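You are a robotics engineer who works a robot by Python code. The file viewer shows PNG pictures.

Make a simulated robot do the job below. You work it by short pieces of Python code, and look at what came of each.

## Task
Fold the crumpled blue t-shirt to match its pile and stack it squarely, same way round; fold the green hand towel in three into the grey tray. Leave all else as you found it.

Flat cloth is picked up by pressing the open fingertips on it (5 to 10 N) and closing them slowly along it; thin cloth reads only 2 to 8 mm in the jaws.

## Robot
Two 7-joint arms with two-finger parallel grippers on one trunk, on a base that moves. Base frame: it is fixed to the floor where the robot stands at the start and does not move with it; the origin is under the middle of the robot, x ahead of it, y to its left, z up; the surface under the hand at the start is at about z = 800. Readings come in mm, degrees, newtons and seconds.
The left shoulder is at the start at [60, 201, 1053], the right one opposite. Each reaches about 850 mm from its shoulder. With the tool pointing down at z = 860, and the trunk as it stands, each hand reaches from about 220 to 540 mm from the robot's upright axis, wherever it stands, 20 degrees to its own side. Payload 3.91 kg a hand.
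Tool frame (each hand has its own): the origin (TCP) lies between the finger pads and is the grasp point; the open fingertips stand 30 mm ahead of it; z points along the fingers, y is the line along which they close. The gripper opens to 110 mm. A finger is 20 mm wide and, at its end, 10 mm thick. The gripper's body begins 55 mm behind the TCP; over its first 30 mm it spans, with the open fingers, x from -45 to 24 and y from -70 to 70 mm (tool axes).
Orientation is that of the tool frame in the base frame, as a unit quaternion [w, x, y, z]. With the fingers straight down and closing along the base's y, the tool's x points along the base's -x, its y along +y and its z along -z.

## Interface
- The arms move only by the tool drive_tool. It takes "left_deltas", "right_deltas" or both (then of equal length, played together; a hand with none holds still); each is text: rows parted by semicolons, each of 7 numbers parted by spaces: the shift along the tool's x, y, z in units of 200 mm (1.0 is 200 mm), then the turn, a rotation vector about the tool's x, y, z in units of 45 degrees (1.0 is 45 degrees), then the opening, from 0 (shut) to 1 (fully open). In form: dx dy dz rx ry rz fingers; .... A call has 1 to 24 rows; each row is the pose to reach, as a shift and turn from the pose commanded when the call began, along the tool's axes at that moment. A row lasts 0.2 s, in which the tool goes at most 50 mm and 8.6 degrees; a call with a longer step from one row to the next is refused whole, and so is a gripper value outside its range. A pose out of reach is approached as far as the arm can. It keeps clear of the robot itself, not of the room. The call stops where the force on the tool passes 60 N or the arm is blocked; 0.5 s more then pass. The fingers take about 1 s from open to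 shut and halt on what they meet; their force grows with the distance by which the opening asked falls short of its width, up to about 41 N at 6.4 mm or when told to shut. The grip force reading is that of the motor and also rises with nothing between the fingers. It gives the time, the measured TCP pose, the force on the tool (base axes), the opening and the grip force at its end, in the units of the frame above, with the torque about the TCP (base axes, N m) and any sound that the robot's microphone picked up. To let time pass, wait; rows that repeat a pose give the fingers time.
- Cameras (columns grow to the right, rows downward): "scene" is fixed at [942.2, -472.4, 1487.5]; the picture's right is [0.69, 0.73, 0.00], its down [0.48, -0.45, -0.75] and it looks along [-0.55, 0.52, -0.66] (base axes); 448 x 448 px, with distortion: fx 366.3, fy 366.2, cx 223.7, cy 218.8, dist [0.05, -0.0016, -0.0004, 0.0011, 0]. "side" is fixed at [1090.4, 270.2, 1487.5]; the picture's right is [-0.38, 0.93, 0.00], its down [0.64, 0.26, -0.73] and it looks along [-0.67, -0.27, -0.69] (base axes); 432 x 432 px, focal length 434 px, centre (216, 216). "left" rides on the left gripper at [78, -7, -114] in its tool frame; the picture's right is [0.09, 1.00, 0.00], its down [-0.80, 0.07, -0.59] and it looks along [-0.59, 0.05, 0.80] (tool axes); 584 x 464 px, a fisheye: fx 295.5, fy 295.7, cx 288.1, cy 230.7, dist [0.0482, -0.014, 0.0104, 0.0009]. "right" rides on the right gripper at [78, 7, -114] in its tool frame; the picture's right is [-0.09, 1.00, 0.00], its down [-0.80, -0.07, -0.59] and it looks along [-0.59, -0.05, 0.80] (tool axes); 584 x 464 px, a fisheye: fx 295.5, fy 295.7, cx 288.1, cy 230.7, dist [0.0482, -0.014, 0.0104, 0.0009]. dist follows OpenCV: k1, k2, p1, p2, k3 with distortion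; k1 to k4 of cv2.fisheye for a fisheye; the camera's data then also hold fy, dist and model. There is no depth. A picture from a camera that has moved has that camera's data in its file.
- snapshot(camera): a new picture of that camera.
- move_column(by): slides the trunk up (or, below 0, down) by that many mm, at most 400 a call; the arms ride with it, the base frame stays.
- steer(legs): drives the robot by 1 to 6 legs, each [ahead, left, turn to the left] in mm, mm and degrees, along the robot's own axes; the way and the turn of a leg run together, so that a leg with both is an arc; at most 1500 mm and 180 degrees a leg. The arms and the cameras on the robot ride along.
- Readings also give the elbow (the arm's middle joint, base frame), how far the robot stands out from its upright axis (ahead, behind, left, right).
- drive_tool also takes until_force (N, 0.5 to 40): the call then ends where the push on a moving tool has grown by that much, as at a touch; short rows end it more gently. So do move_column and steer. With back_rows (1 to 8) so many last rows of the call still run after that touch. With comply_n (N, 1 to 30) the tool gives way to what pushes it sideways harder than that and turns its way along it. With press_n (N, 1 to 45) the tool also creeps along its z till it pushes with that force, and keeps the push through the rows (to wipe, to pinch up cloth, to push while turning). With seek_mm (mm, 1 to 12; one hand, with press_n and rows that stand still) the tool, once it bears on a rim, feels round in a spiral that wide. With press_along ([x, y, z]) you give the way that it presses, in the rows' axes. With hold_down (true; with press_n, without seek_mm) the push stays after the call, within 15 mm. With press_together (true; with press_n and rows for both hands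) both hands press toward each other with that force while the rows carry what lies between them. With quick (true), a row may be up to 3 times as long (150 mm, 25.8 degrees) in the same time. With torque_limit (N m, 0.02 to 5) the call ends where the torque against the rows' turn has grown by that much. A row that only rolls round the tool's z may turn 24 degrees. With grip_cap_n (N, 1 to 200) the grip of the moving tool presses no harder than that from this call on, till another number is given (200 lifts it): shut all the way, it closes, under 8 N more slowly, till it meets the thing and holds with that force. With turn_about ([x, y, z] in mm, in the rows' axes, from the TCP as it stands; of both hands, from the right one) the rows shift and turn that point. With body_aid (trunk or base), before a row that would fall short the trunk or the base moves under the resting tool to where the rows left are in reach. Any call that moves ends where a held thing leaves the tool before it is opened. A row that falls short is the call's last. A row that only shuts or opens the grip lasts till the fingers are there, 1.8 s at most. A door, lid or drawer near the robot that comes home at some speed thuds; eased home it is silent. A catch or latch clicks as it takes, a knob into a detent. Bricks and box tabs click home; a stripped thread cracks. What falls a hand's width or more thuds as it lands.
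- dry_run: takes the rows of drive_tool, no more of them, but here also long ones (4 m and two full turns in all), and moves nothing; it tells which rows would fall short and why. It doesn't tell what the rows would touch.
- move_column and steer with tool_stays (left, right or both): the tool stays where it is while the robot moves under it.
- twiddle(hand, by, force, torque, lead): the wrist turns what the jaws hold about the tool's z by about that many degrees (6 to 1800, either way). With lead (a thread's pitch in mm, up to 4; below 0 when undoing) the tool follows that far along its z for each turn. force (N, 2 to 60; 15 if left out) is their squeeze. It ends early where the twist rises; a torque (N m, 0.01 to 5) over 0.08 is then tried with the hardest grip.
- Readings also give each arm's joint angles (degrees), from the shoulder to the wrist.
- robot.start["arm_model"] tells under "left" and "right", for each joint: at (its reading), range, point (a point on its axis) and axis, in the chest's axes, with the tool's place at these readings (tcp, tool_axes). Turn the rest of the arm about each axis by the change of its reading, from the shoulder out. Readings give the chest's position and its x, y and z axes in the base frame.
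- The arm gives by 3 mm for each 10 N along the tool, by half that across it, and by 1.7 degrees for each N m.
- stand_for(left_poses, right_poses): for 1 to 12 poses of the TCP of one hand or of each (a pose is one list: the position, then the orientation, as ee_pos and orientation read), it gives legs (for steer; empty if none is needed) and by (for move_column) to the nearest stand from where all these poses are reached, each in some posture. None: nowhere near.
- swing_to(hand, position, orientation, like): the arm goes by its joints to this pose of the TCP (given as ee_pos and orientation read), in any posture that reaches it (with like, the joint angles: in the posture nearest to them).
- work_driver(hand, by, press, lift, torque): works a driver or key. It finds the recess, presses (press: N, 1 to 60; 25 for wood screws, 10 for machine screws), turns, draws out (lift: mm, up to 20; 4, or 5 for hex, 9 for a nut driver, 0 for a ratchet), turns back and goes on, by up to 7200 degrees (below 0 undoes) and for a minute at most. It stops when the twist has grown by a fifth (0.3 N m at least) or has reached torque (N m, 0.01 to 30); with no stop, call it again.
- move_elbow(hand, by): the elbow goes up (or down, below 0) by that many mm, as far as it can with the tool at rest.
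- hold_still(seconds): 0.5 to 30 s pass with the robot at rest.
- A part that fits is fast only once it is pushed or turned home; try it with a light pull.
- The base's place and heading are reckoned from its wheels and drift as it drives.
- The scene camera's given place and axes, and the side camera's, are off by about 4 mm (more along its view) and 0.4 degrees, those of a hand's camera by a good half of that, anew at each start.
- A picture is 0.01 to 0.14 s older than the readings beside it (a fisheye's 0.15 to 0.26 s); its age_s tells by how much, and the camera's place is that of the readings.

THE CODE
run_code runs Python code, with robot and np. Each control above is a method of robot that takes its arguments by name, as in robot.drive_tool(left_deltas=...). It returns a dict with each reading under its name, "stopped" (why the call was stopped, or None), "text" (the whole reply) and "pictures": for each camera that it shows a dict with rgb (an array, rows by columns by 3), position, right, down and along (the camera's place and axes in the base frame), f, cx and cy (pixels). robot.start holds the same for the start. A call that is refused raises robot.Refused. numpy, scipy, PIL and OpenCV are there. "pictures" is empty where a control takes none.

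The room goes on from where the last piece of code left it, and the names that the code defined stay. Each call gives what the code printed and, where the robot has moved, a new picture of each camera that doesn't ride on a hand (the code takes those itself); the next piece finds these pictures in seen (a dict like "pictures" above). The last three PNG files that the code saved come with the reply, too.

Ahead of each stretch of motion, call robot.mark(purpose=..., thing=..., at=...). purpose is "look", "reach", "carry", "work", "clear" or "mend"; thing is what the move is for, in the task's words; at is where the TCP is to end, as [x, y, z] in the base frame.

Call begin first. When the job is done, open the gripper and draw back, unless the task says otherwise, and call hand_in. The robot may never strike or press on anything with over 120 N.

Request:
begin()

```text
The code runs in /workdir/runs/start0.
time_s: 0.0
left_ee_pos: [360.6, 262.0, 1051.6]
left_orientation: [-0.001, 0.0, 1.0, 0.0]
left_contact_force: [0.0, 0.0, 0.0]
left_wrist_torque: [0.0, 0.0, 0.0]
left_grip_width: 110.0
left_grip_force: 0.0
left_joint angles: [-2.1, 2.3, 0.5, 111.2, -21.6, 68.9, 11.0]
left_elbow: [74.0, 317.0, 1370.0]
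right_ee_pos: [367.8, -81.4, 994.4]
right_orientation: [-0.001, -0.001, 1.0, 0.0]
right_contact_force: [0.0, 0.0, 0.0]
right_wrist_torque: [0.0, 0.0, 0.0]
right_grip_width: 110.0
right_grip_force: 0.1
right_joint angles: [-23.9, 21.4, 4.9, 112.8, -22.9, 58.0, 42.9]
right_elbow: [173.0, -262.0, 1365.0]
trunk travel left (down, up): [-497.0, 93.0]
robot x, y, heading: [2.0, -0.6, -0.0]
stands out: [420.0, 290.0, 380.0, 330.0]
chest position: [1.4, 0.4, 1052.3]
chest axes: [[1.0, 0.0, -0.0013], [0.0, 1.0, -0.0004], [0.0013, 0.0004, 1.0]]
at 0 s; pictures: scene, side
```

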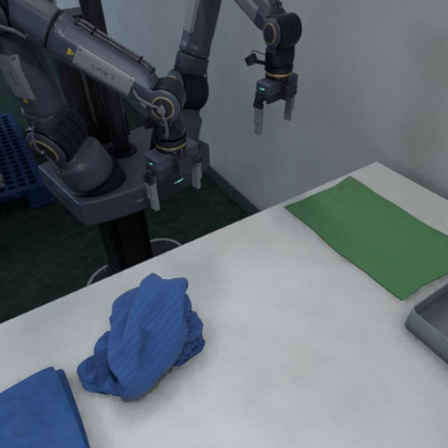

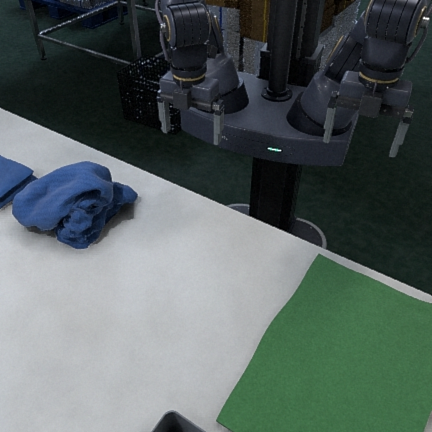

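```python
import numpy as np, cv2, os
from PIL import Image
print(os.getcwd())
print(robot.start.keys())
print(robot.start['text'][:3000] if 'text' in robot.start else '')
P={}
for c in ['scene','side','left','right']:
    r=robot.snapshot(camera=c)
    P[c]=r['pictures'][c]
    print(c,{k:(v if k!='rgb' else v.shape) for k,v in P[c].items()})
def save(img,name,s=2):
    im=Image.fromarray(img); im=im.resize((int(im.width*s),int(im.height*s)),Image.LANCZOS); im.save(name)
save(P['left']['rgb'],'left.png',2)
save(P['right']['rgb'],'right.png',2)
save(P['scene']['rgb'],'scene.png',2.5)
print(robot.start['arm_model'])
```

```text
/workdir/runs/start0
dict_keys(['stopped', 'text', 'time_s', 'left_ee_pos', 'left_orientation', 'left_contact_force', 'left_wrist_torque', 'left_grip_width', 'left_grip_force', 'left_joint angles', 'left_elbow', 'right_ee_pos', 'right_orientation', 'right_contact_force', 'right_wrist_torque', 'right_grip_width', 'right_grip_force', 'right_joint angles', 'right_elbow', 'trunk travel left (down, up)', 'robot x, y, heading', 'stands out', 'chest position', 'chest axes', 'pictures', 'arm_model'])
time_s: 0.0
left_ee_pos: [360.6, 262.0, 1051.6]
left_orientation: [-0.001, 0.0, 1.0, 0.0]
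left_contact_force: [0.0, 0.0, 0.0]
left_wrist_torque: [0.0, 0.0, 0.0]
left_grip_width: 110.0
left_grip_force: 0.0
left_joint angles: [-2.1, 2.3, 0.5, 111.2, -21.6, 68.9, 11.0]
left_elbow: [74.0, 317.0, 1370.0]
right_ee_pos: [367.8, -81.4, 994.4]
right_orientation: [-0.001, -0.001, 1.0, 0.0]
right_contact_force: [0.0, 0.0, 0.0]
right_wrist_torque: [0.0, 0.0, 0.0]
right_grip_width: 110.0
right_grip_force: 0.1
right_joint angles: [-23.9, 21.4, 4.9, 112.8, -22.9, 58.0, 42.9]
right_elbow: [173.0, -262.0, 1365.0]
trunk travel left (down, up): [-497.0, 93.0]
robot x, y, heading: [2.0, -0.6, -0.0]
stands out: [420.0, 290.0, 380.0, 330.0]
chest position: [1.4, 0.4, 1052.3]
chest axes: [[1.0, 0.0, -0.0013], [0.0, 1.0, -0.0004], [0.0013, 0.0004, 1.0]]
scene {'position': array([ 942.2, -472.4, 1487.5]), 'right': array([0.6856, 0.728 , 0.    ]), 'down': array([ 0.4793, -0.4514, -0.7527]), 'along': array([-0.5479,  0.5161, -0.6584]), 'f': 366.3, 'cx': 223.7, 'cy': 218.8, 'fy': 366.2, 'dist': array([ 0.05  , -0.0016, -0.0004,  0.0011,  0.    ]), 'model': 'radial', 'age_s': 0.105, 'rgb': (448, 448, 3)}
side {'position': array([1090.4,  270.2, 1487.5]), 'right': array([-0.3772,  0.9261,  0.    ]), 'down': array([ 0.6366,  0.2592, -0.7263]), 'along': array([-0.6727, -0.2739, -0.6874]), 'f': 434.1, 'cx': 216.0, 'cy': 216.0, 'age_s': 0.096, 'rgb': (432, 432, 3)}
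left {'position': array([ 283.5,  255.7, 1165.1]), 'right': array([-8.970e-02,  9.959e-01,  4.000e-04]), 'down': array([0.8016, 0.072 , 0.5935]), 'along': array([ 0.5911,  0.0536, -0.8049]), 'f': 295.5, 'cx': 288.1, 'cy': 230.7, 'fy': 295.7, 'dist': array([ 0.0482, -0.014 ,  0.0104,  0.0009]), 'model': 'fisheye', 'age_s': 0.185, 'rgb': (464, 584, 3)}
right {'position': array([ 290.1,  -74.8, 1108.5]), 'right': array([ 0.086 ,  0.9963, -0.    ]), 'down': array([ 0.8016, -0.0692,  0.5939]), 'along': array([ 0.5917, -0.0511, -0.8045]), 'f': 295.5, 'cx': 288.1, 'cy': 230.7, 'fy': 295.7, 'dist': array([ 0.0482, -0.014 ,  0.0104,  0.0009]), 'model': 'fisheye', 'age_s': 0.186, 'rgb': (464, 584, 3)}
{'left': {'at': [-2.14, 2.32, 0.52, 111.24, -21.6, 68.9, 11.0], 'range': [[-129.0, 129.0], [-84.0, 118.0], [-147.0, 147.0], [2.0, 152.0], [-164.0, 164.0], [-115.0, 115.0], [-172.0, 172.0]], 'point': [[58.8, 145.9, -150.8], [58.6, 201.0, 0.4], [62.6, 235.6, 95.6], [71.9, 316.2, 317.9], [163.3, 298.5, 282.0], [357.7, 261.0, 205.7], [357.8, 261.1, 135.7]], 'axis': [[-0.0012, 0.3425, 0.9395], [0.0377, 0.9389, -0.3422], [-0.0392, -0.3408, -0.9393], [0.0468, 0.9384, -0.3425], [-0.9162, 0.1769, 0.3597], [0.19, 0.9818, 0.0011], [-0.0007, -0.001, 1.0]], 'slides': [False, False, False, False, False, False, False], 'tcp': [357.8, 261.2, 0.7], 'tool_axes': [[-1.0, -0.0009, -0.0007], [-0.0009, 1.0, 0.001], [0.0007, 0.001, -1.0]]}, 'right': {'at': [-23.95, 21.43, 4.87, 112.75, -22.9, 58.01, 42.89], 'range': [[-129.0, 129.0], [-84.0, 118.0], [-147.0, 147.0], [2.0, 152.0], [-164.0, 164.0], [-115.0, 115.0], [-172.0, 172.0]], 'point': [[58.8, -146.6, -150.9], [58.6, -201.8, 0.2], [92.4, -220.1, 94.1], [171.1, -262.7, 313.1], [233.1, -205.0, 260.3], [365.0, -82.3, 148.1], [365.0, -82.2, 78.1]], 'axis':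 [[0.0012, 0.3433, -0.9393], [-0.4063, 0.8584, 0.3132], [0.3328, -0.1802, 0.9256], [-0.4772, 0.8145, 0.3301], [0.6214, 0.5783, -0.5287], [-0.6814, 0.7319, -0.0002], [0.0011, 0.0007, -1.0]], 'slides': [False, False, False, False, False, False, False], 'tcp': [365.2, -82.2, -56.9], 'tool_axes': [[-1.0, -0.0011, -0.0011], [-0.0011, 1.0, 0.0007], [0.0011, 0.0007, -1.0]]}}
at 0 s; pictures: left.png, right.png, scene.png
```

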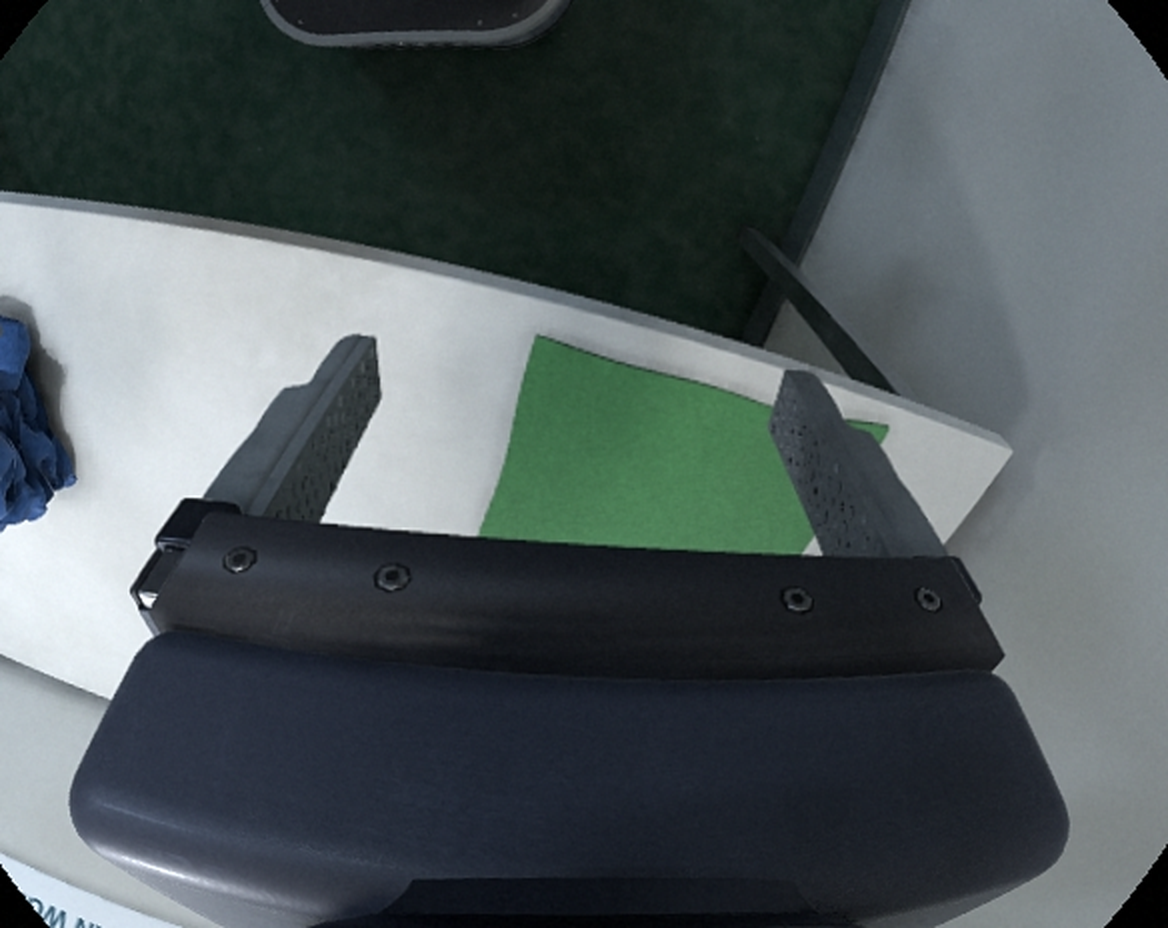

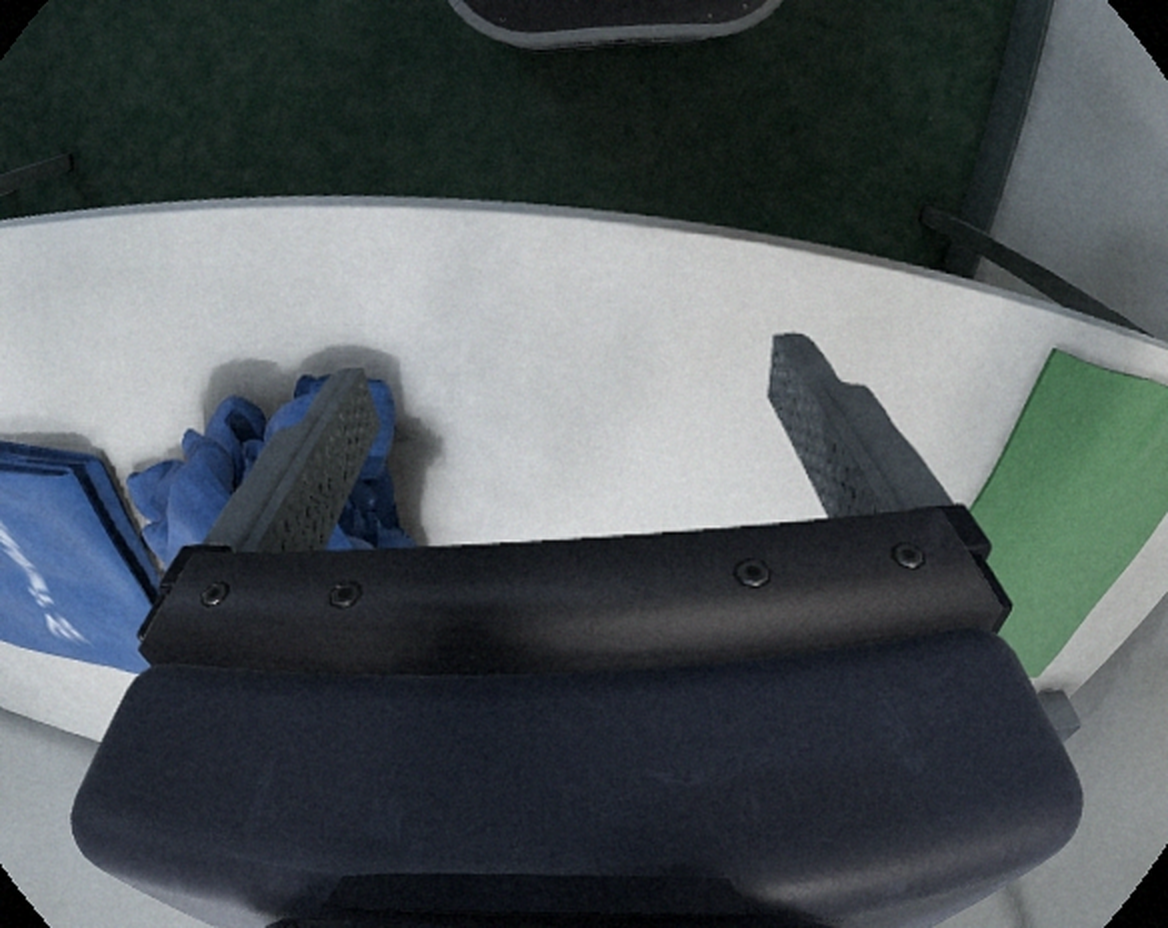

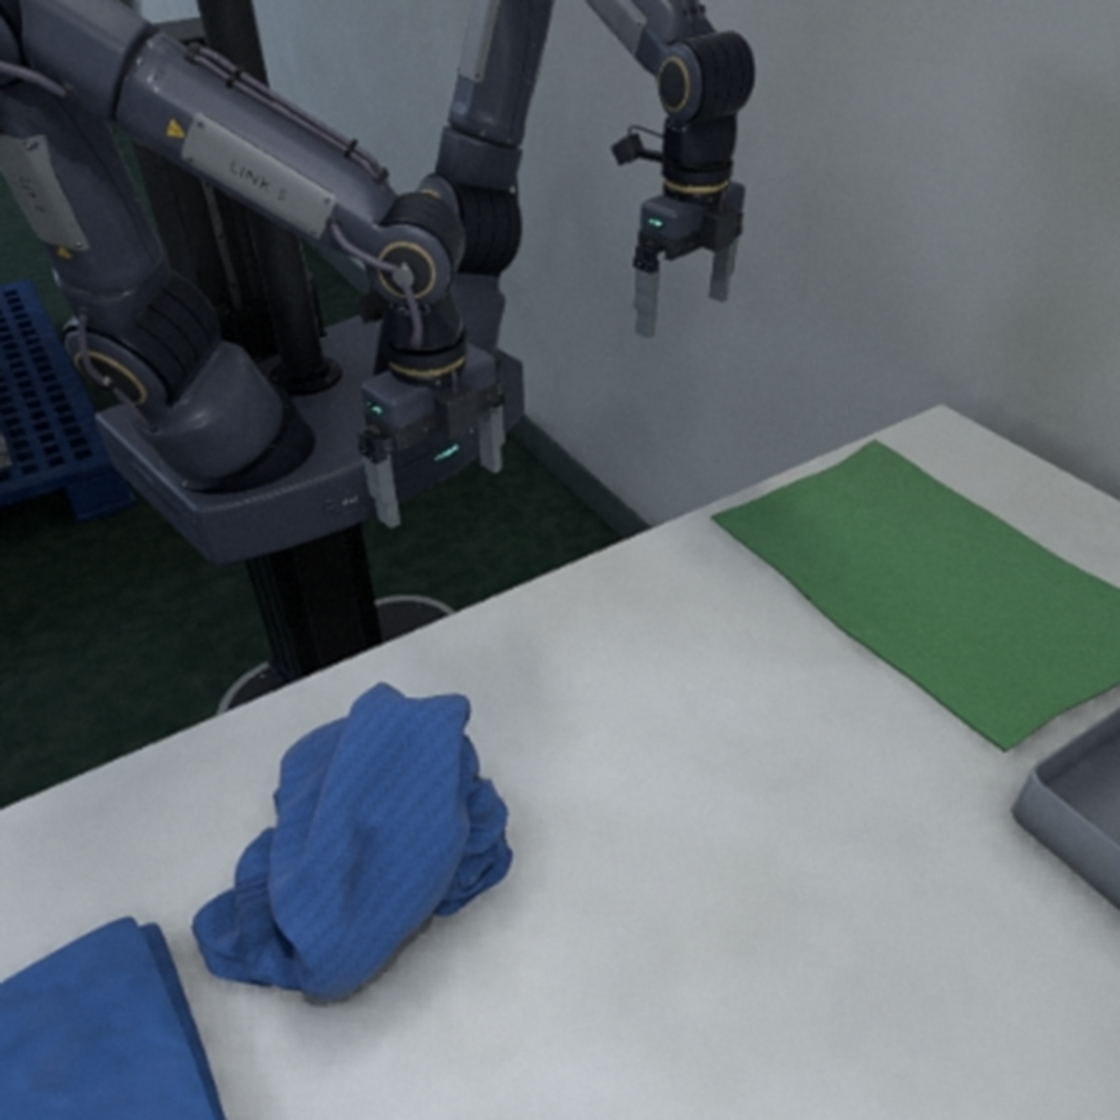

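```python
from scipy.spatial.transform import Rotation as Rot
from PIL import ImageDraw
def proj(cam,pts):
    pts=np.asarray(pts,float); sh=pts.shape[:-1]; p=pts.reshape(-1,3)-np.array(cam['position'])
    x=p@np.array(cam['right']); y=p@np.array(cam['down']); z=p@np.array(cam['along'])
    f=cam['f']; fy=cam.get('fy',f); m=cam.get('model',None)
    if m=='fisheye':
        r=np.hypot(x,y); th=np.arctan2(r,z); k=cam['dist']
        td=th*(1+k[0]*th**2+k[1]*th**4+k[2]*th**6+k[3]*th**8)
        s=td/np.maximum(r,1e-9); u=x*s; v=y*s
        bad=th>1.35
    else:
        zz=np.where(z>1,z,1); a=x/zz; b=y/zz; bad=z<=1
        if m=='radial':
            k1,k2,p1,p2,k3=cam['dist']; r2=a*a+b*b; bad|=r2>2.5
            d=1+k1*r2+k2*r2**2+k3*r2**3
            u=a*d+2*p1*a*b+p2*(r2+2*a*a); v=b*d+p1*(r2+2*b*b)+2*p2*a*b
        else: u,v=a,b
    out=np.stack([cam['cx']+f*u,cam['cy']+fy*v],-1); out[bad]=-1e4
    return out.reshape(sh+(2,))
def ray(cam,uv):
    u=(uv[0]-cam['cx'])/cam['f']; v=(uv[1]-cam['cy'])/cam.get('fy',cam['f']); m=cam.get('model',None)
    if m=='fisheye':
        td=np.hypot(u,v); th=td; k=cam['dist']
        for _ in range(30): th=td/(1+k[0]*th**2+k[1]*th**4+k[2]*th**6+k[3]*th**8)
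        d=np.array([u/max(td,1e-9)*np.sin(th),v/max(td,1e-9)*np.sin(th),np.cos(th)])
    elif m=='radial':
        k1,k2,p1,p2,k3=cam['dist']; a,b=u,v
        for _ in range(30):
            r2=a*a+b*b; dd=1+k1*r2+k2*r2**2+k3*r2**3
            a=(u-2*p1*a*b-p2*(r2+2*a*a))/dd; b=(v-p1*(r2+2*b*b)-2*p2*a*b)/dd
        d=np.array([a,b,1.])
    else: d=np.array([u,v,1.])
    w=d[0]*np.array(cam['right'])+d[1]*np.array(cam['down'])+d[2]*np.array(cam['along'])
    return w/np.linalg.norm(w)
def onz(cam,uv,z=800):
    d=ray(cam,uv); p=np.array(cam['position']); return p+d*(z-p[2])/d[2]
def tri(obs):
    A=np.zeros((3,3)); b=np.zeros(3)
    for cam,uv in obs:
        d=ray(cam,uv); M=np.eye(3)-np.outer(d,d); A+=M; b+=M@np.array(cam['position'])
    p=np.linalg.solve(A,b)
    return p,[round(float(np.linalg.norm(np.cross(p-np.array(c['position']),ray(c,uv)))),1) for c,uv in obs]
def ortho(cam,xr=(200,1100),yr=(-900,900),z=800,s=0.7):
    # up in the picture = +x, left in picture = +y
    H=int((xr[1]-xr[0])*s); W=int((yr[1]-yr[0])*s)
    X=xr[1]-(np.arange(H)+.5)/s; Y=yr[1]-(np.arange(W)+.5)/s
    g=np.stack([np.repeat(X[:,None],W,1),np.repeat(Y[None],H,0),np.full((H,W),z)],-1)
    uv=proj(cam,g).astype(np.float32)
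    return cv2.remap(cam['rgb'],uv[...,0],uv[...,1],cv2.INTER_CUBIC)
def grid(img,xr,yr,s,step=100):
    im=Image.fromarray(img.copy()).convert('RGBA'); ov=Image.new('RGBA',im.size); d=ImageDraw.Draw(ov)
    for x in range(int(np.ceil(xr[0]/step)*step),int(xr[1])+1,step):
        r=(xr[1]-x)*s; d.line([(0,r),(im.width,r)],fill=(255,255,0,70)); d.text((2,r-10),str(x),fill=(255,40,40,255))
    for y in range(int(np.ceil(yr[0]/step)*step),int(yr[1])+1,step):
        c=(yr[1]-y)*s; d.line([(c,0),(c,im.height)],fill=(255,255,0,70)); d.text((c+2,2),str(y),fill=(255,40,40,255))
    return np.array(Image.alpha_composite(im,ov).convert('RGB'))
def osave(cam,name,xr=(200,1100),yr=(-900,900),z=800,s=0.7,step=100,gain=1.0):
    o=ortho(cam,xr,yr,z,s); o=np.clip(o*gain,0,255).astype(np.uint8)
    Image.fromarray(grid(o,xr,yr,s,step)).save(name)
osave(P['scene'],'o_scene.png'); osave(P['side'],'o_side.png'); osave(P['right'],'o_right.png')
```

```text
at 0 s; pictures: o_scene.png, o_side.png, o_right.png
```

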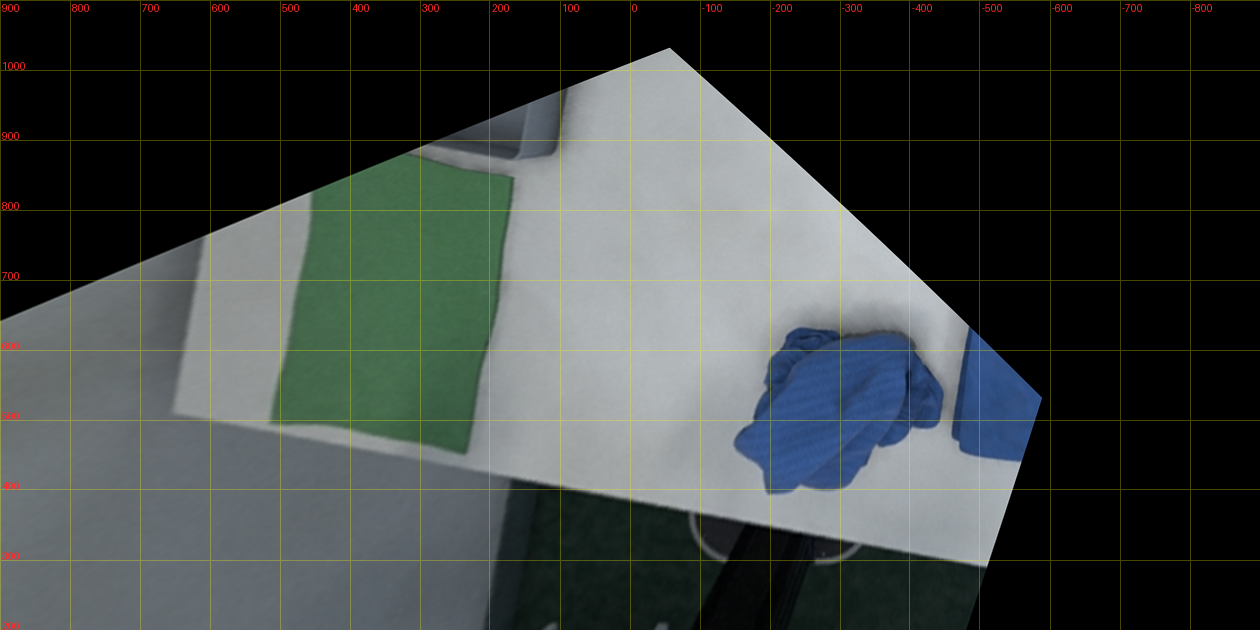

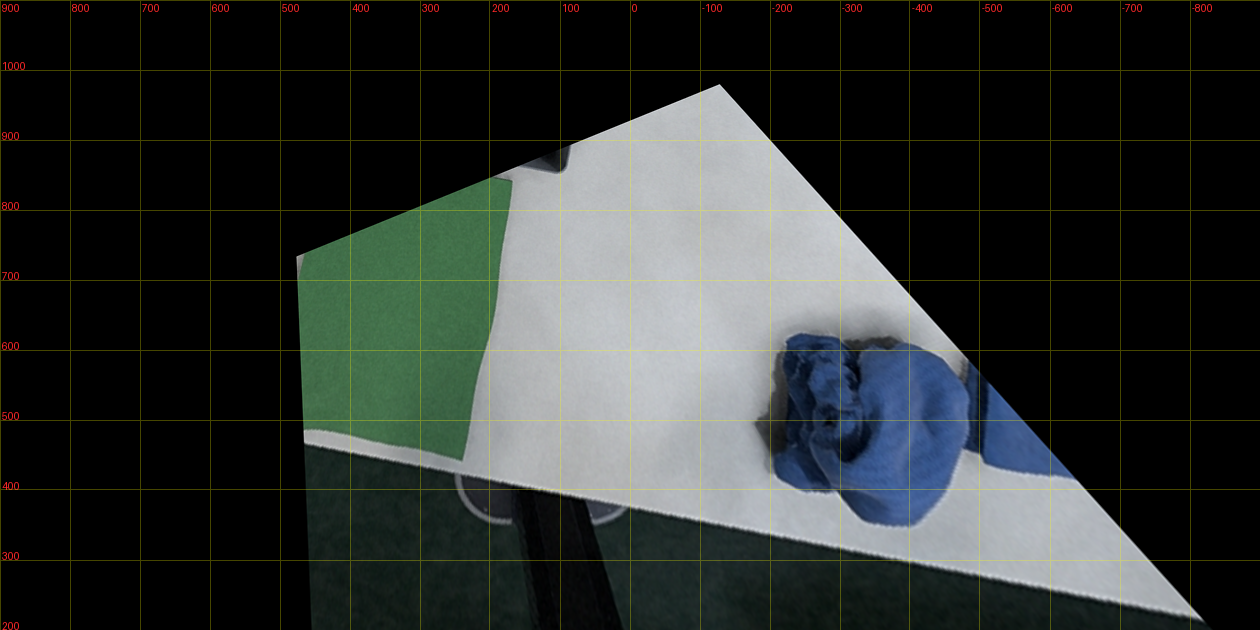

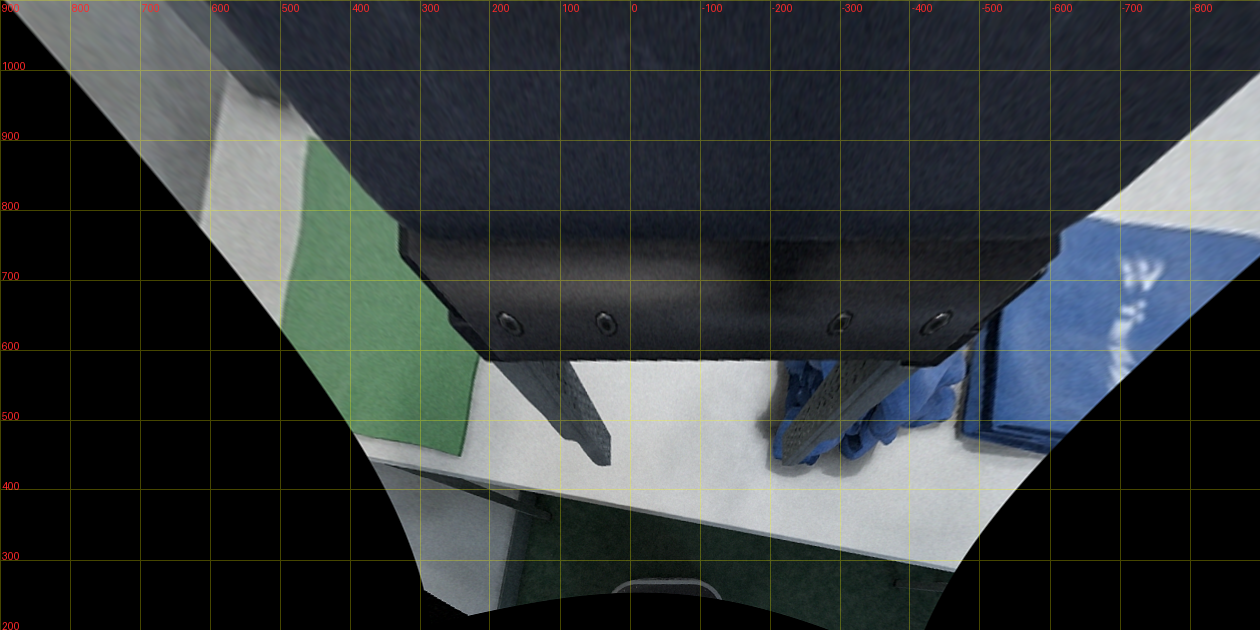

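```python
for c,uv in [('right',(0,355)),('right',(49,371)),('left',(0,328)),('left',(54,350)),('left',(506,226)),('left',(473,271)),('right',(583,300)),('right',(537,346)),('right',(0,113)),('right',(583,174)),('right',(292,105)),('left',(0,101))]:
    print(c,uv,onz(P[c],uv).round(0))
for c,uv in [('scene',(376.5,162)),('scene',(0,324)),('scene',(447,198)),('side',(0,109)),('side',(431,295))]:
    print(c,uv,onz(P[c],uv).round(0))
print('towel corner',tri([(P['scene'],(284.5,207)),(P['side'],(319,254)),(P['left'],(268.5,168)),(P['right'],(527.5,174.5))]))
def crop(cam,box,name,s=6,gain=1.0):
    im=Image.fromarray(np.clip(cam['rgb']*gain,0,255).astype(np.uint8)).crop(box); im=im.resize((int(im.width*s),int(im.height*s)),Image.BICUBIC); im.save(name)
crop(P['scene'],(0,260,220,448),'c1.png',5,1.4)
crop(P['side'],(0,140,160,270),'c2.png',7,1.4)
crop(P['right'],(0,160,230,350),'c3.png',5,1.3)
print(robot.dry_run(right_deltas="-1.5 -1 0.7 0 0 0 1")['text'])
```

```text
right (0, 355) [  995. -1206.   800.]
right (49, 371) [1031. -945.  800.]
left (0, 328) [1062. -684.  800.]
left (54, 350) [1106. -443.  800.]
left (506, 226) [506. 671. 800.]
left (473, 271) [617. 652. 800.]
right (583, 300) [799. 633. 800.]
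right (537, 346) [986. 579. 800.]
right (0, 113) [ 287. -465.  800.]
right (583, 174) [447. 374. 800.]
right (292, 105) [357. -77. 800.]
left (0, 101) [ 341. -192.  800.]
scene (376.5, 162) [513. 649. 800.]
scene (0, 324) [ 292. -510.  800.]
scene (447, 198) [759. 616. 800.]
side (0, 109) [ 222. -810.  800.]
side (431, 295) [467. 465. 800.]
towel corner (array([448.70975405, 242.22452039, 799.5493586 ]), [6.2, 4.1, 2.5, 2.5])
every row is in reach
at 0 s; pictures: scene, side, c1.png, c2.png, c3.png
```

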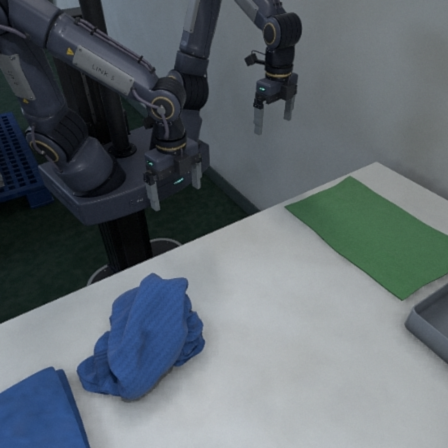

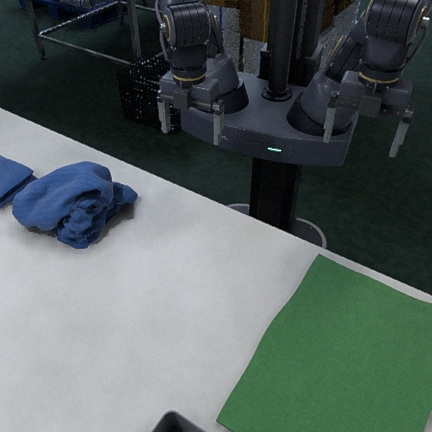

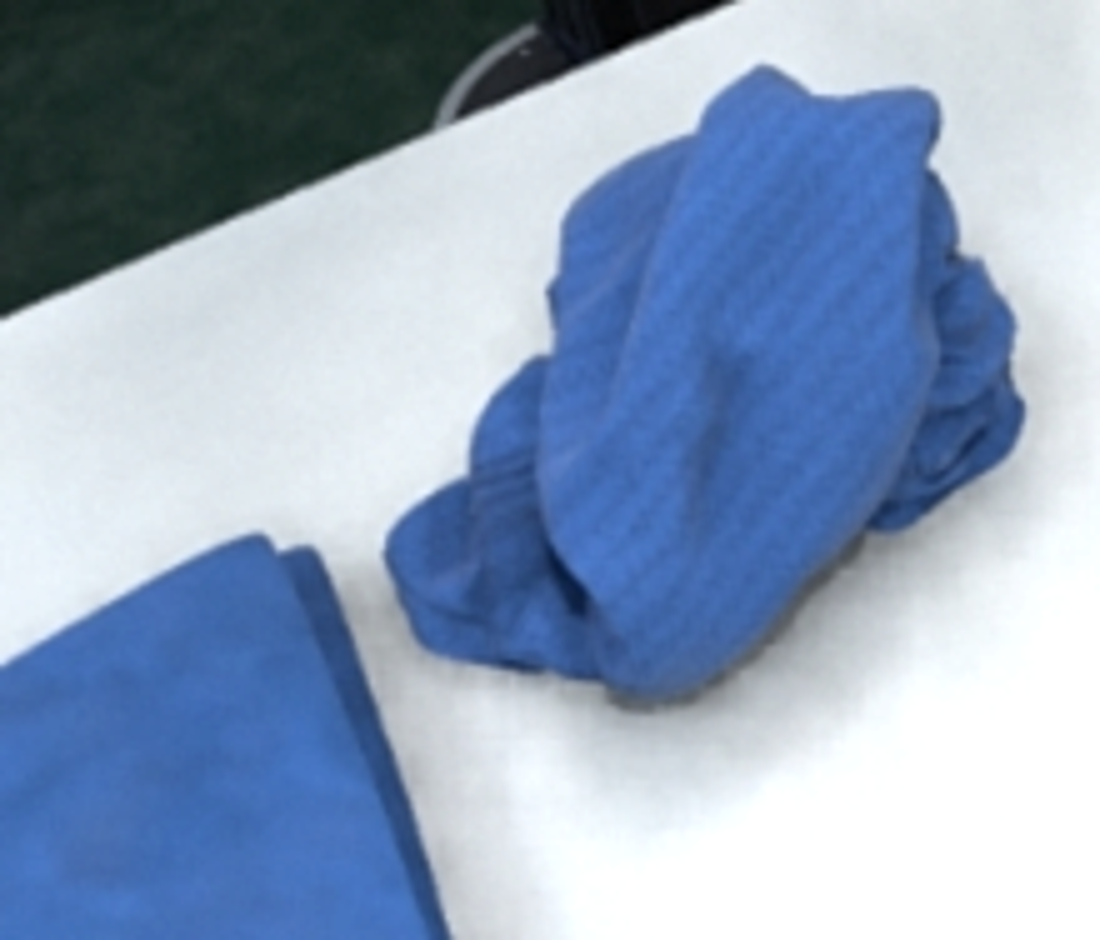

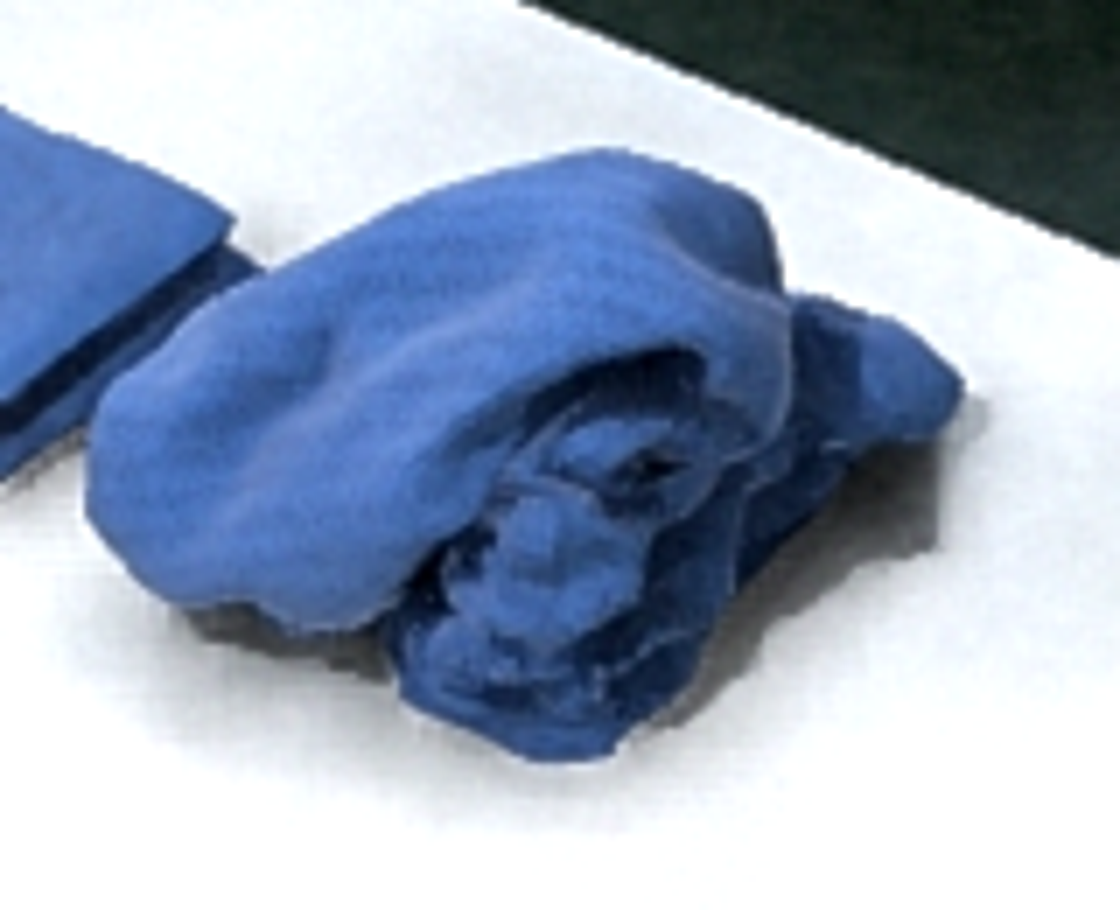

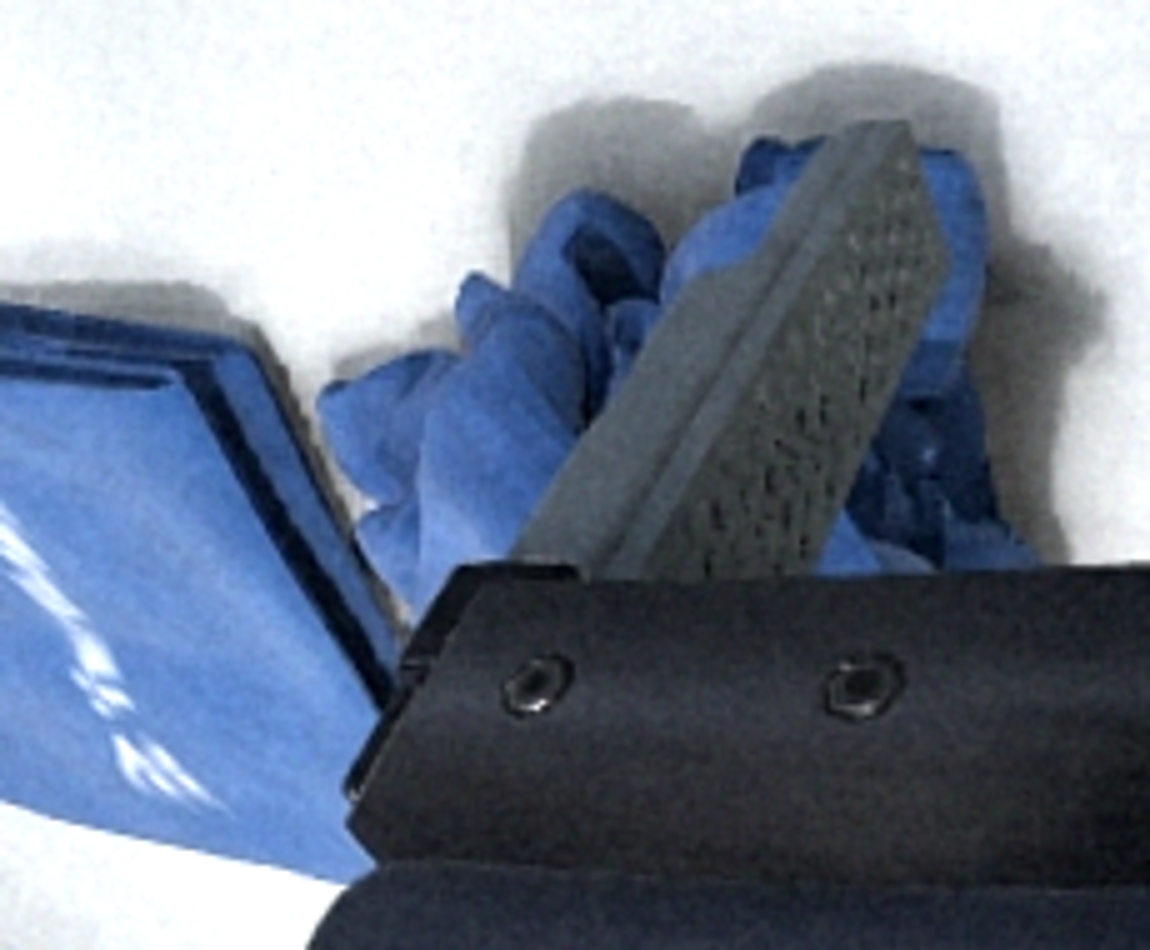

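```python
print('led',tri([(P['scene'],(179,181)),(P['side'],(274,149))]))
print('chest corner',tri([(P['scene'],(86,224)),(P['side'],(181,131))]))
for uv in [(225,0),(240,17),(270,24),(330,23),(365,17),(390,0)]:
    print(uv,onz(P['right'],uv,z=200).round(0),onz(P['right'],uv,z=300).round(0))
AM=robot.start['arm_model']
def fk(hand,q,full=False):
    m=AM[hand]; T=np.eye(4); pts=[]; axs=[]
    for i in range(7):
        a=np.array(m['axis'][i]); a=a/np.linalg.norm(a); p=np.array(m['point'][i])
        pts.append(T[:3,:3]@p+T[:3,3]); axs.append(T[:3,:3]@a)
        R=Rot.from_rotvec(a*np.radians(q[i]-m['at'][i])).as_matrix()
        Ti=np.eye(4); Ti[:3,:3]=R; Ti[:3,3]=p-R@p; T=T@Ti
    pos=T[:3,:3]@np.array(m['tcp'])+T[:3,3]; R=T[:3,:3]@np.array(m['tool_axes']).T
    return (pos,R,pts,axs) if full else (pos,R)
def ik(hand,pos,R,q0=None,it=150):
    m=AM[hand]; q=np.array(m['at'] if q0 is None else q0,float); rg=np.array(m['range'])
    for _ in range(it):
        p,Rc,pts,axs=fk(hand,q,True)
        e=np.r_[pos-p,200*Rot.from_matrix(R@Rc.T).as_rotvec()]
        if np.linalg.norm(e)<0.5: break
        J=np.array([np.r_[np.cross(axs[i],p-pts[i]),200*axs[i]] for i in range(7)]).T
        dq=np.degrees(J.T@np.linalg.solve(J@J.T+400*np.eye(6),e))
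        dq*=min(1,10/np.abs(dq).max()); q=np.clip(q+dq,rg[:,0]+1,rg[:,1]-1)
    return q,np.linalg.norm(e)
RD=np.diag([-1.,1,-1])
for cz in [1052,1145,950]:
  for lean in [0,30]:
    out=[]
    for x in range(200,950,50):
        R=Rot.from_euler('y',-lean,degrees=True).as_matrix()@RD
        q,e=ik('left',np.array([x,201,830-cz]),R); out.append((x,int(e)))
    print(cz,lean,[x for x,e in out if e<2])
for z in [1200,1300,1400,1500,1600]:
  for lean in [0,45,90]:
    out=[]
    for x in range(200,950,50):
        R=Rot.from_euler('y',-lean,degrees=True).as_matrix()@RD
        q,e=ik('left',np.array([x,201,z-1052]),R); out.append((x,int(e)))
    print('z',z,lean,[x for x,e in out if e<2])
```

```text
led (array([178.4708626 ,  57.70566774, 842.63485942]), [5.1, 5.1])
chest corner (array([ 129.13520304, -230.1084645 ,  804.7059637 ]), [0.4, 0.4])
(225, 0) [ 153. -238.  200.] [ 168. -220.  300.]
(240, 17) [ 210. -202.  200.] [ 218. -188.  300.]
(270, 24) [ 241. -121.  200.] [ 246. -116.  300.]
(330, 23) [250.  46. 200.] [254.  33. 300.]
(365, 17) [233. 147. 200.] [239. 123. 300.]
(390, 0) [180. 222. 200.] [192. 190. 300.]
1052 0 [250, 300, 350, 400, 450, 500, 550, 600, 650, 700]
1052 30 [350, 400, 450, 500, 550, 600, 650, 700, 750, 800]
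1145 0 [200, 250, 300, 350, 400, 450, 500, 550, 600, 650]
1145 30 [250, 300, 350, 400, 450, 500, 550, 600, 650, 700, 750]
950 0 [200, 250, 300, 350, 400, 450, 500, 550, 600, 650, 700]
950 30 [350, 400, 450, 500, 550, 600, 650, 700, 750, 800]
z 1200 0 [200, 250, 300, 350, 400, 450, 500, 550]
z 1200 45 [200, 250, 300, 350, 400, 450, 500, 550, 600, 650, 700, 750]
z 1200 90 [350, 400, 450, 500, 550, 600, 650, 700, 750, 800, 850]
z 1300 0 []
z 1300 45 [200, 250, 300, 350, 400, 450, 500, 550, 600, 650, 700]
z 1300 90 [200, 250, 300, 350, 400, 450, 500, 550, 600, 650, 700, 750, 800, 850]
z 1400 0 []
z 1400 45 [200, 250, 300, 350, 400, 450, 500, 550, 600]
z 1400 90 [200, 250, 300, 350, 400, 450, 500, 550, 600, 650, 700, 750, 800]
z 1500 0 []
z 1500 45 [200, 250, 300, 350, 400, 450]
z 1500 90 [200, 250, 300, 350, 400, 450, 500, 550, 600, 650, 700]
z 1600 0 []
z 1600 45 []
z 1600 90 [200, 250, 300, 350, 400, 450, 500, 550, 600]
at 0 s; pictures: none, as the robot has not moved
```

```python
from scipy.spatial.transform import Slerp
TH=np.radians(-10.7); RT=Rot.from_euler('z',TH).as_matrix()   # table frame (u,v,z) -> base
def B(p): return RT@np.asarray(p,float)
def Tb(p): return RT.T@np.asarray(p,float)
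def tcam(cam):
    c=dict(cam)
    for k in ['position','right','down','along']: c[k]=RT.T@np.array(cam[k],float)
    return c
def Rq(q): return Rot.from_quat([q[1],q[2],q[3],q[0]]).as_matrix()
def qR(R): q=Rot.from_matrix(R).as_quat(); return [float(q[3]),float(q[0]),float(q[1]),float(q[2])]
def ori(yaw=0,lean=0,ldir=0):
    # table frame; fingers down, closing along v when yaw=0; lean tips the fingers toward direction ldir (deg from +u)
    ax=np.array([np.sin(np.radians(ldir)),-np.cos(np.radians(ldir)),0])
    return Rot.from_rotvec(ax*np.radians(lean)).as_matrix()@Rot.from_euler('z',yaw,degrees=True).as_matrix()@RD
ST={'r':robot.start}; GR={'left':1.0,'right':1.0}
def upd(r):
    if 'left_ee_pos' in r: ST['r']=r
    return r
def cur(h):
    r=ST['r']; return Tb(r[h+'_ee_pos']),RT.T@Rq(r[h+'_orientation'])
def base():
    x,y,a=ST['r']['robot x, y, heading']; p=Tb([x,y,0]); return p[0],p[1],a-np.degrees(TH)
def show(r=None):
    r=r or ST['r']
    print('t',r['time_s'],'stopped',r['stopped'],'base',np.round(base(),1),'chest z',r['chest position'][2])
    for h in ['left','right']:
        p,R=cur(h); print(' ',h,p.round(1),'z',R[:,2].round(2),'y',R[:,1].round(2),'w',r[h+'_grip_width'],'gf',r[h+'_grip_force'],'F',Tb(r[h+'_contact_force']).round(1),'q',np.round(r[h+'_joint angles']).astype(int).tolist())
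def rowtext(h,poses):
    p0,R0=cur(h); out=[]
    for p,R,g in poses:
        d=R0.T@(np.asarray(p)-p0)/200; rv=np.degrees(Rot.from_matrix(R0.T@R).as_rotvec())/45
        out.append(' '.join('%.4f'%x for x in [*d,*rv,min(1,max(0,g))]))
    return '; '.join(out)
def dense(h,wps,rnd=40):
    # dense polyline through waypoints (p,R,g), corners rounded
    p0,R0=cur(h); K=[(p0,R0,GR[h])]
    for w in wps:
        w=list(w)+[None]*(3-len(w))
        K.append((K[-1][0] if w[0] is None else np.asarray(w[0],float),K[-1][1] if w[1] is None else w[1],K[-1][2] if w[2] is None else w[2]))
    return K
def sample(K,s):
    i=min(int(s),len(K)-2); f=s-i; a,b=K[i],K[i+1]
    return (a[0]+(b[0]-a[0])*f, a[1]@Rot.from_rotvec(Rot.from_matrix(a[1].T@b[1]).as_rotvec()*f).as_matrix(), a[2]+(b[2]-a[2])*f)
def plan(left=None,right=None,step=40,rstep=7.5,ease=True):
    Ks={h:dense(h,w) for h,w in [('left',left),('right',right)] if w is not None}
    n=max(len(K) for K in Ks.values())
    for h in Ks: Ks[h]+= [Ks[h][-1]]*(n-len(Ks[h]))
    cost=[max(max(np.linalg.norm(K[i+1][0]-K[i][0])/step,np.degrees(Rot.from_matrix(K[i][1].T@K[i+1][1]).magnitude())/rstep,abs(K[i+1][2]-K[i][2])/0.3,1e-3) for K in Ks.values()) for i in range(n-1)]
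    cum=np.r_[0,np.cumsum(cost)]; tot=cum[-1]
    if ease and tot>3:
        N=int(np.ceil(tot+1)); w=np.ones(N); w[0]=w[-1]=0.5; c=np.cumsum(w)/w.sum()*tot
    else:
        N=max(1,int(np.ceil(tot))); c=np.arange(1,N+1)/N*tot
    ss=np.interp(c,cum,np.arange(n))
    return {h:[sample(K,s) for s in ss] for h,K in Ks.items()}
def play(pl,**kw):
    N=len(next(iter(pl.values()))); nc=int(np.ceil(N/24)); per=int(np.ceil(N/nc))
    for i in range(0,N,per):
        r=upd(robot.drive_tool(**{h+'_deltas':rowtext(h,ps[i:i+per]) for h,ps in pl.items()},**kw))
        for h,ps in pl.items(): GR[h]=ps[i:i+per][-1][2]
        if r['stopped']: print('STOPPED',r['stopped']); break
    return r
def dry(pl):
    N=len(next(iter(pl.values()))); idx=np.unique(np.round(np.linspace(0,N-1,min(N,24))).astype(int))
    return robot.dry_run(**{h+'_deltas':rowtext(h,[ps[i] for i in idx]) for h,ps in pl.items()})['text']
def go(left=None,right=None,step=40,rstep=7.5,check=True,**kw):
    pl=plan(left,right,step,rstep)
    if check:
        t=dry(pl)
        if 'every row is in reach' not in t or 'short' in t: raise RuntimeError('dry: '+t)
    return play(pl,**kw)
def mark(purpose,thing,p): robot.mark(purpose=purpose,thing=thing,at=[round(float(x),1) for x in B(p)])
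def snap(c):
    r=robot.snapshot(camera=c); return tcam(r['pictures'][c])
def drive(u,v,a=0,**kw):
    u0,v0,a0=base(); th=a-a0; d=Rot.from_euler('z',-(a0+th/2),degrees=True).apply([u-u0,v-v0,0])
    if abs(th)>1: d=d*np.radians(th/2)/np.sin(np.radians(th/2))
    return upd(robot.steer(legs=[[float(d[0]),float(d[1]),float(th)]],**kw))
show()
mark('reach','blue t-shirt',[480,-330,1180])
r=drive(125,-70,0); show()
r=go(right=[([470,-330,1180],ori(0,10,-60),1)]); show()
C1=snap('right'); save(C1['rgb'],'right.png',2)
osave(C1,'o_right.png',xr=(350,1000),yr=(-850,50),z=830,s=1.3,step=50)
```

```text
t 0.0 stopped None base [ 2.1 -0.2 10.7] chest z 1052.3
  left [ 305.7  324.4 1051.6] z [-0. -0. -1.] y [-0.19  0.98  0.  ] w 110.0 gf 0.0 F [0. 0. 0.] q [-2, 2, 0, 111, -22, 69, 11]
  right [376.5 -11.7 994.4] z [-0. -0. -1.] y [-0.19  0.98  0.  ] w 110.0 gf 0.1 F [0. 0. 0.] q [-24, 21, 5, 113, -23, 58, 43]
t 1.7 stopped None base [121.3 -67.8   0. ] chest z 1052.3
  left [ 483.9  191.6 1051.2] z [-0. -0. -1.] y [-0.  1. -0.] w 110.0 gf 0.0 F [0.1 0.  0. ] q [-2, 2, 0, 111, -22, 69, 11]
  right [ 492.3 -152.3  994.2] z [-0. -0. -1.] y [-0.  1. -0.] w 110.0 gf 0.0 F [-0.6 -0.  -0.1] q [-24, 22, 5, 113, -23, 58, 43]
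t 3.7 stopped None base [121.4 -67.7   0. ] chest z 1052.3
  left [ 483.5  191.4 1051.5] z [-0. -0. -1.] y [-0.  1. -0.] w 110.0 gf 0.0 F [0.1 0.1 0. ] q [-2, 2, 0, 111, -22, 69, 11]
  right [ 469.9 -330.4 1179.7] z [ 0.08 -0.15 -0.99] y [ 0.    0.99 -0.15] w 110.0 gf 0.1 F [-0.4  0.2 -0.5] q [-18, -5, 0, 98, -29, 91, 18]
at 4 s; pictures: scene, side, right.png, o_right.png
```

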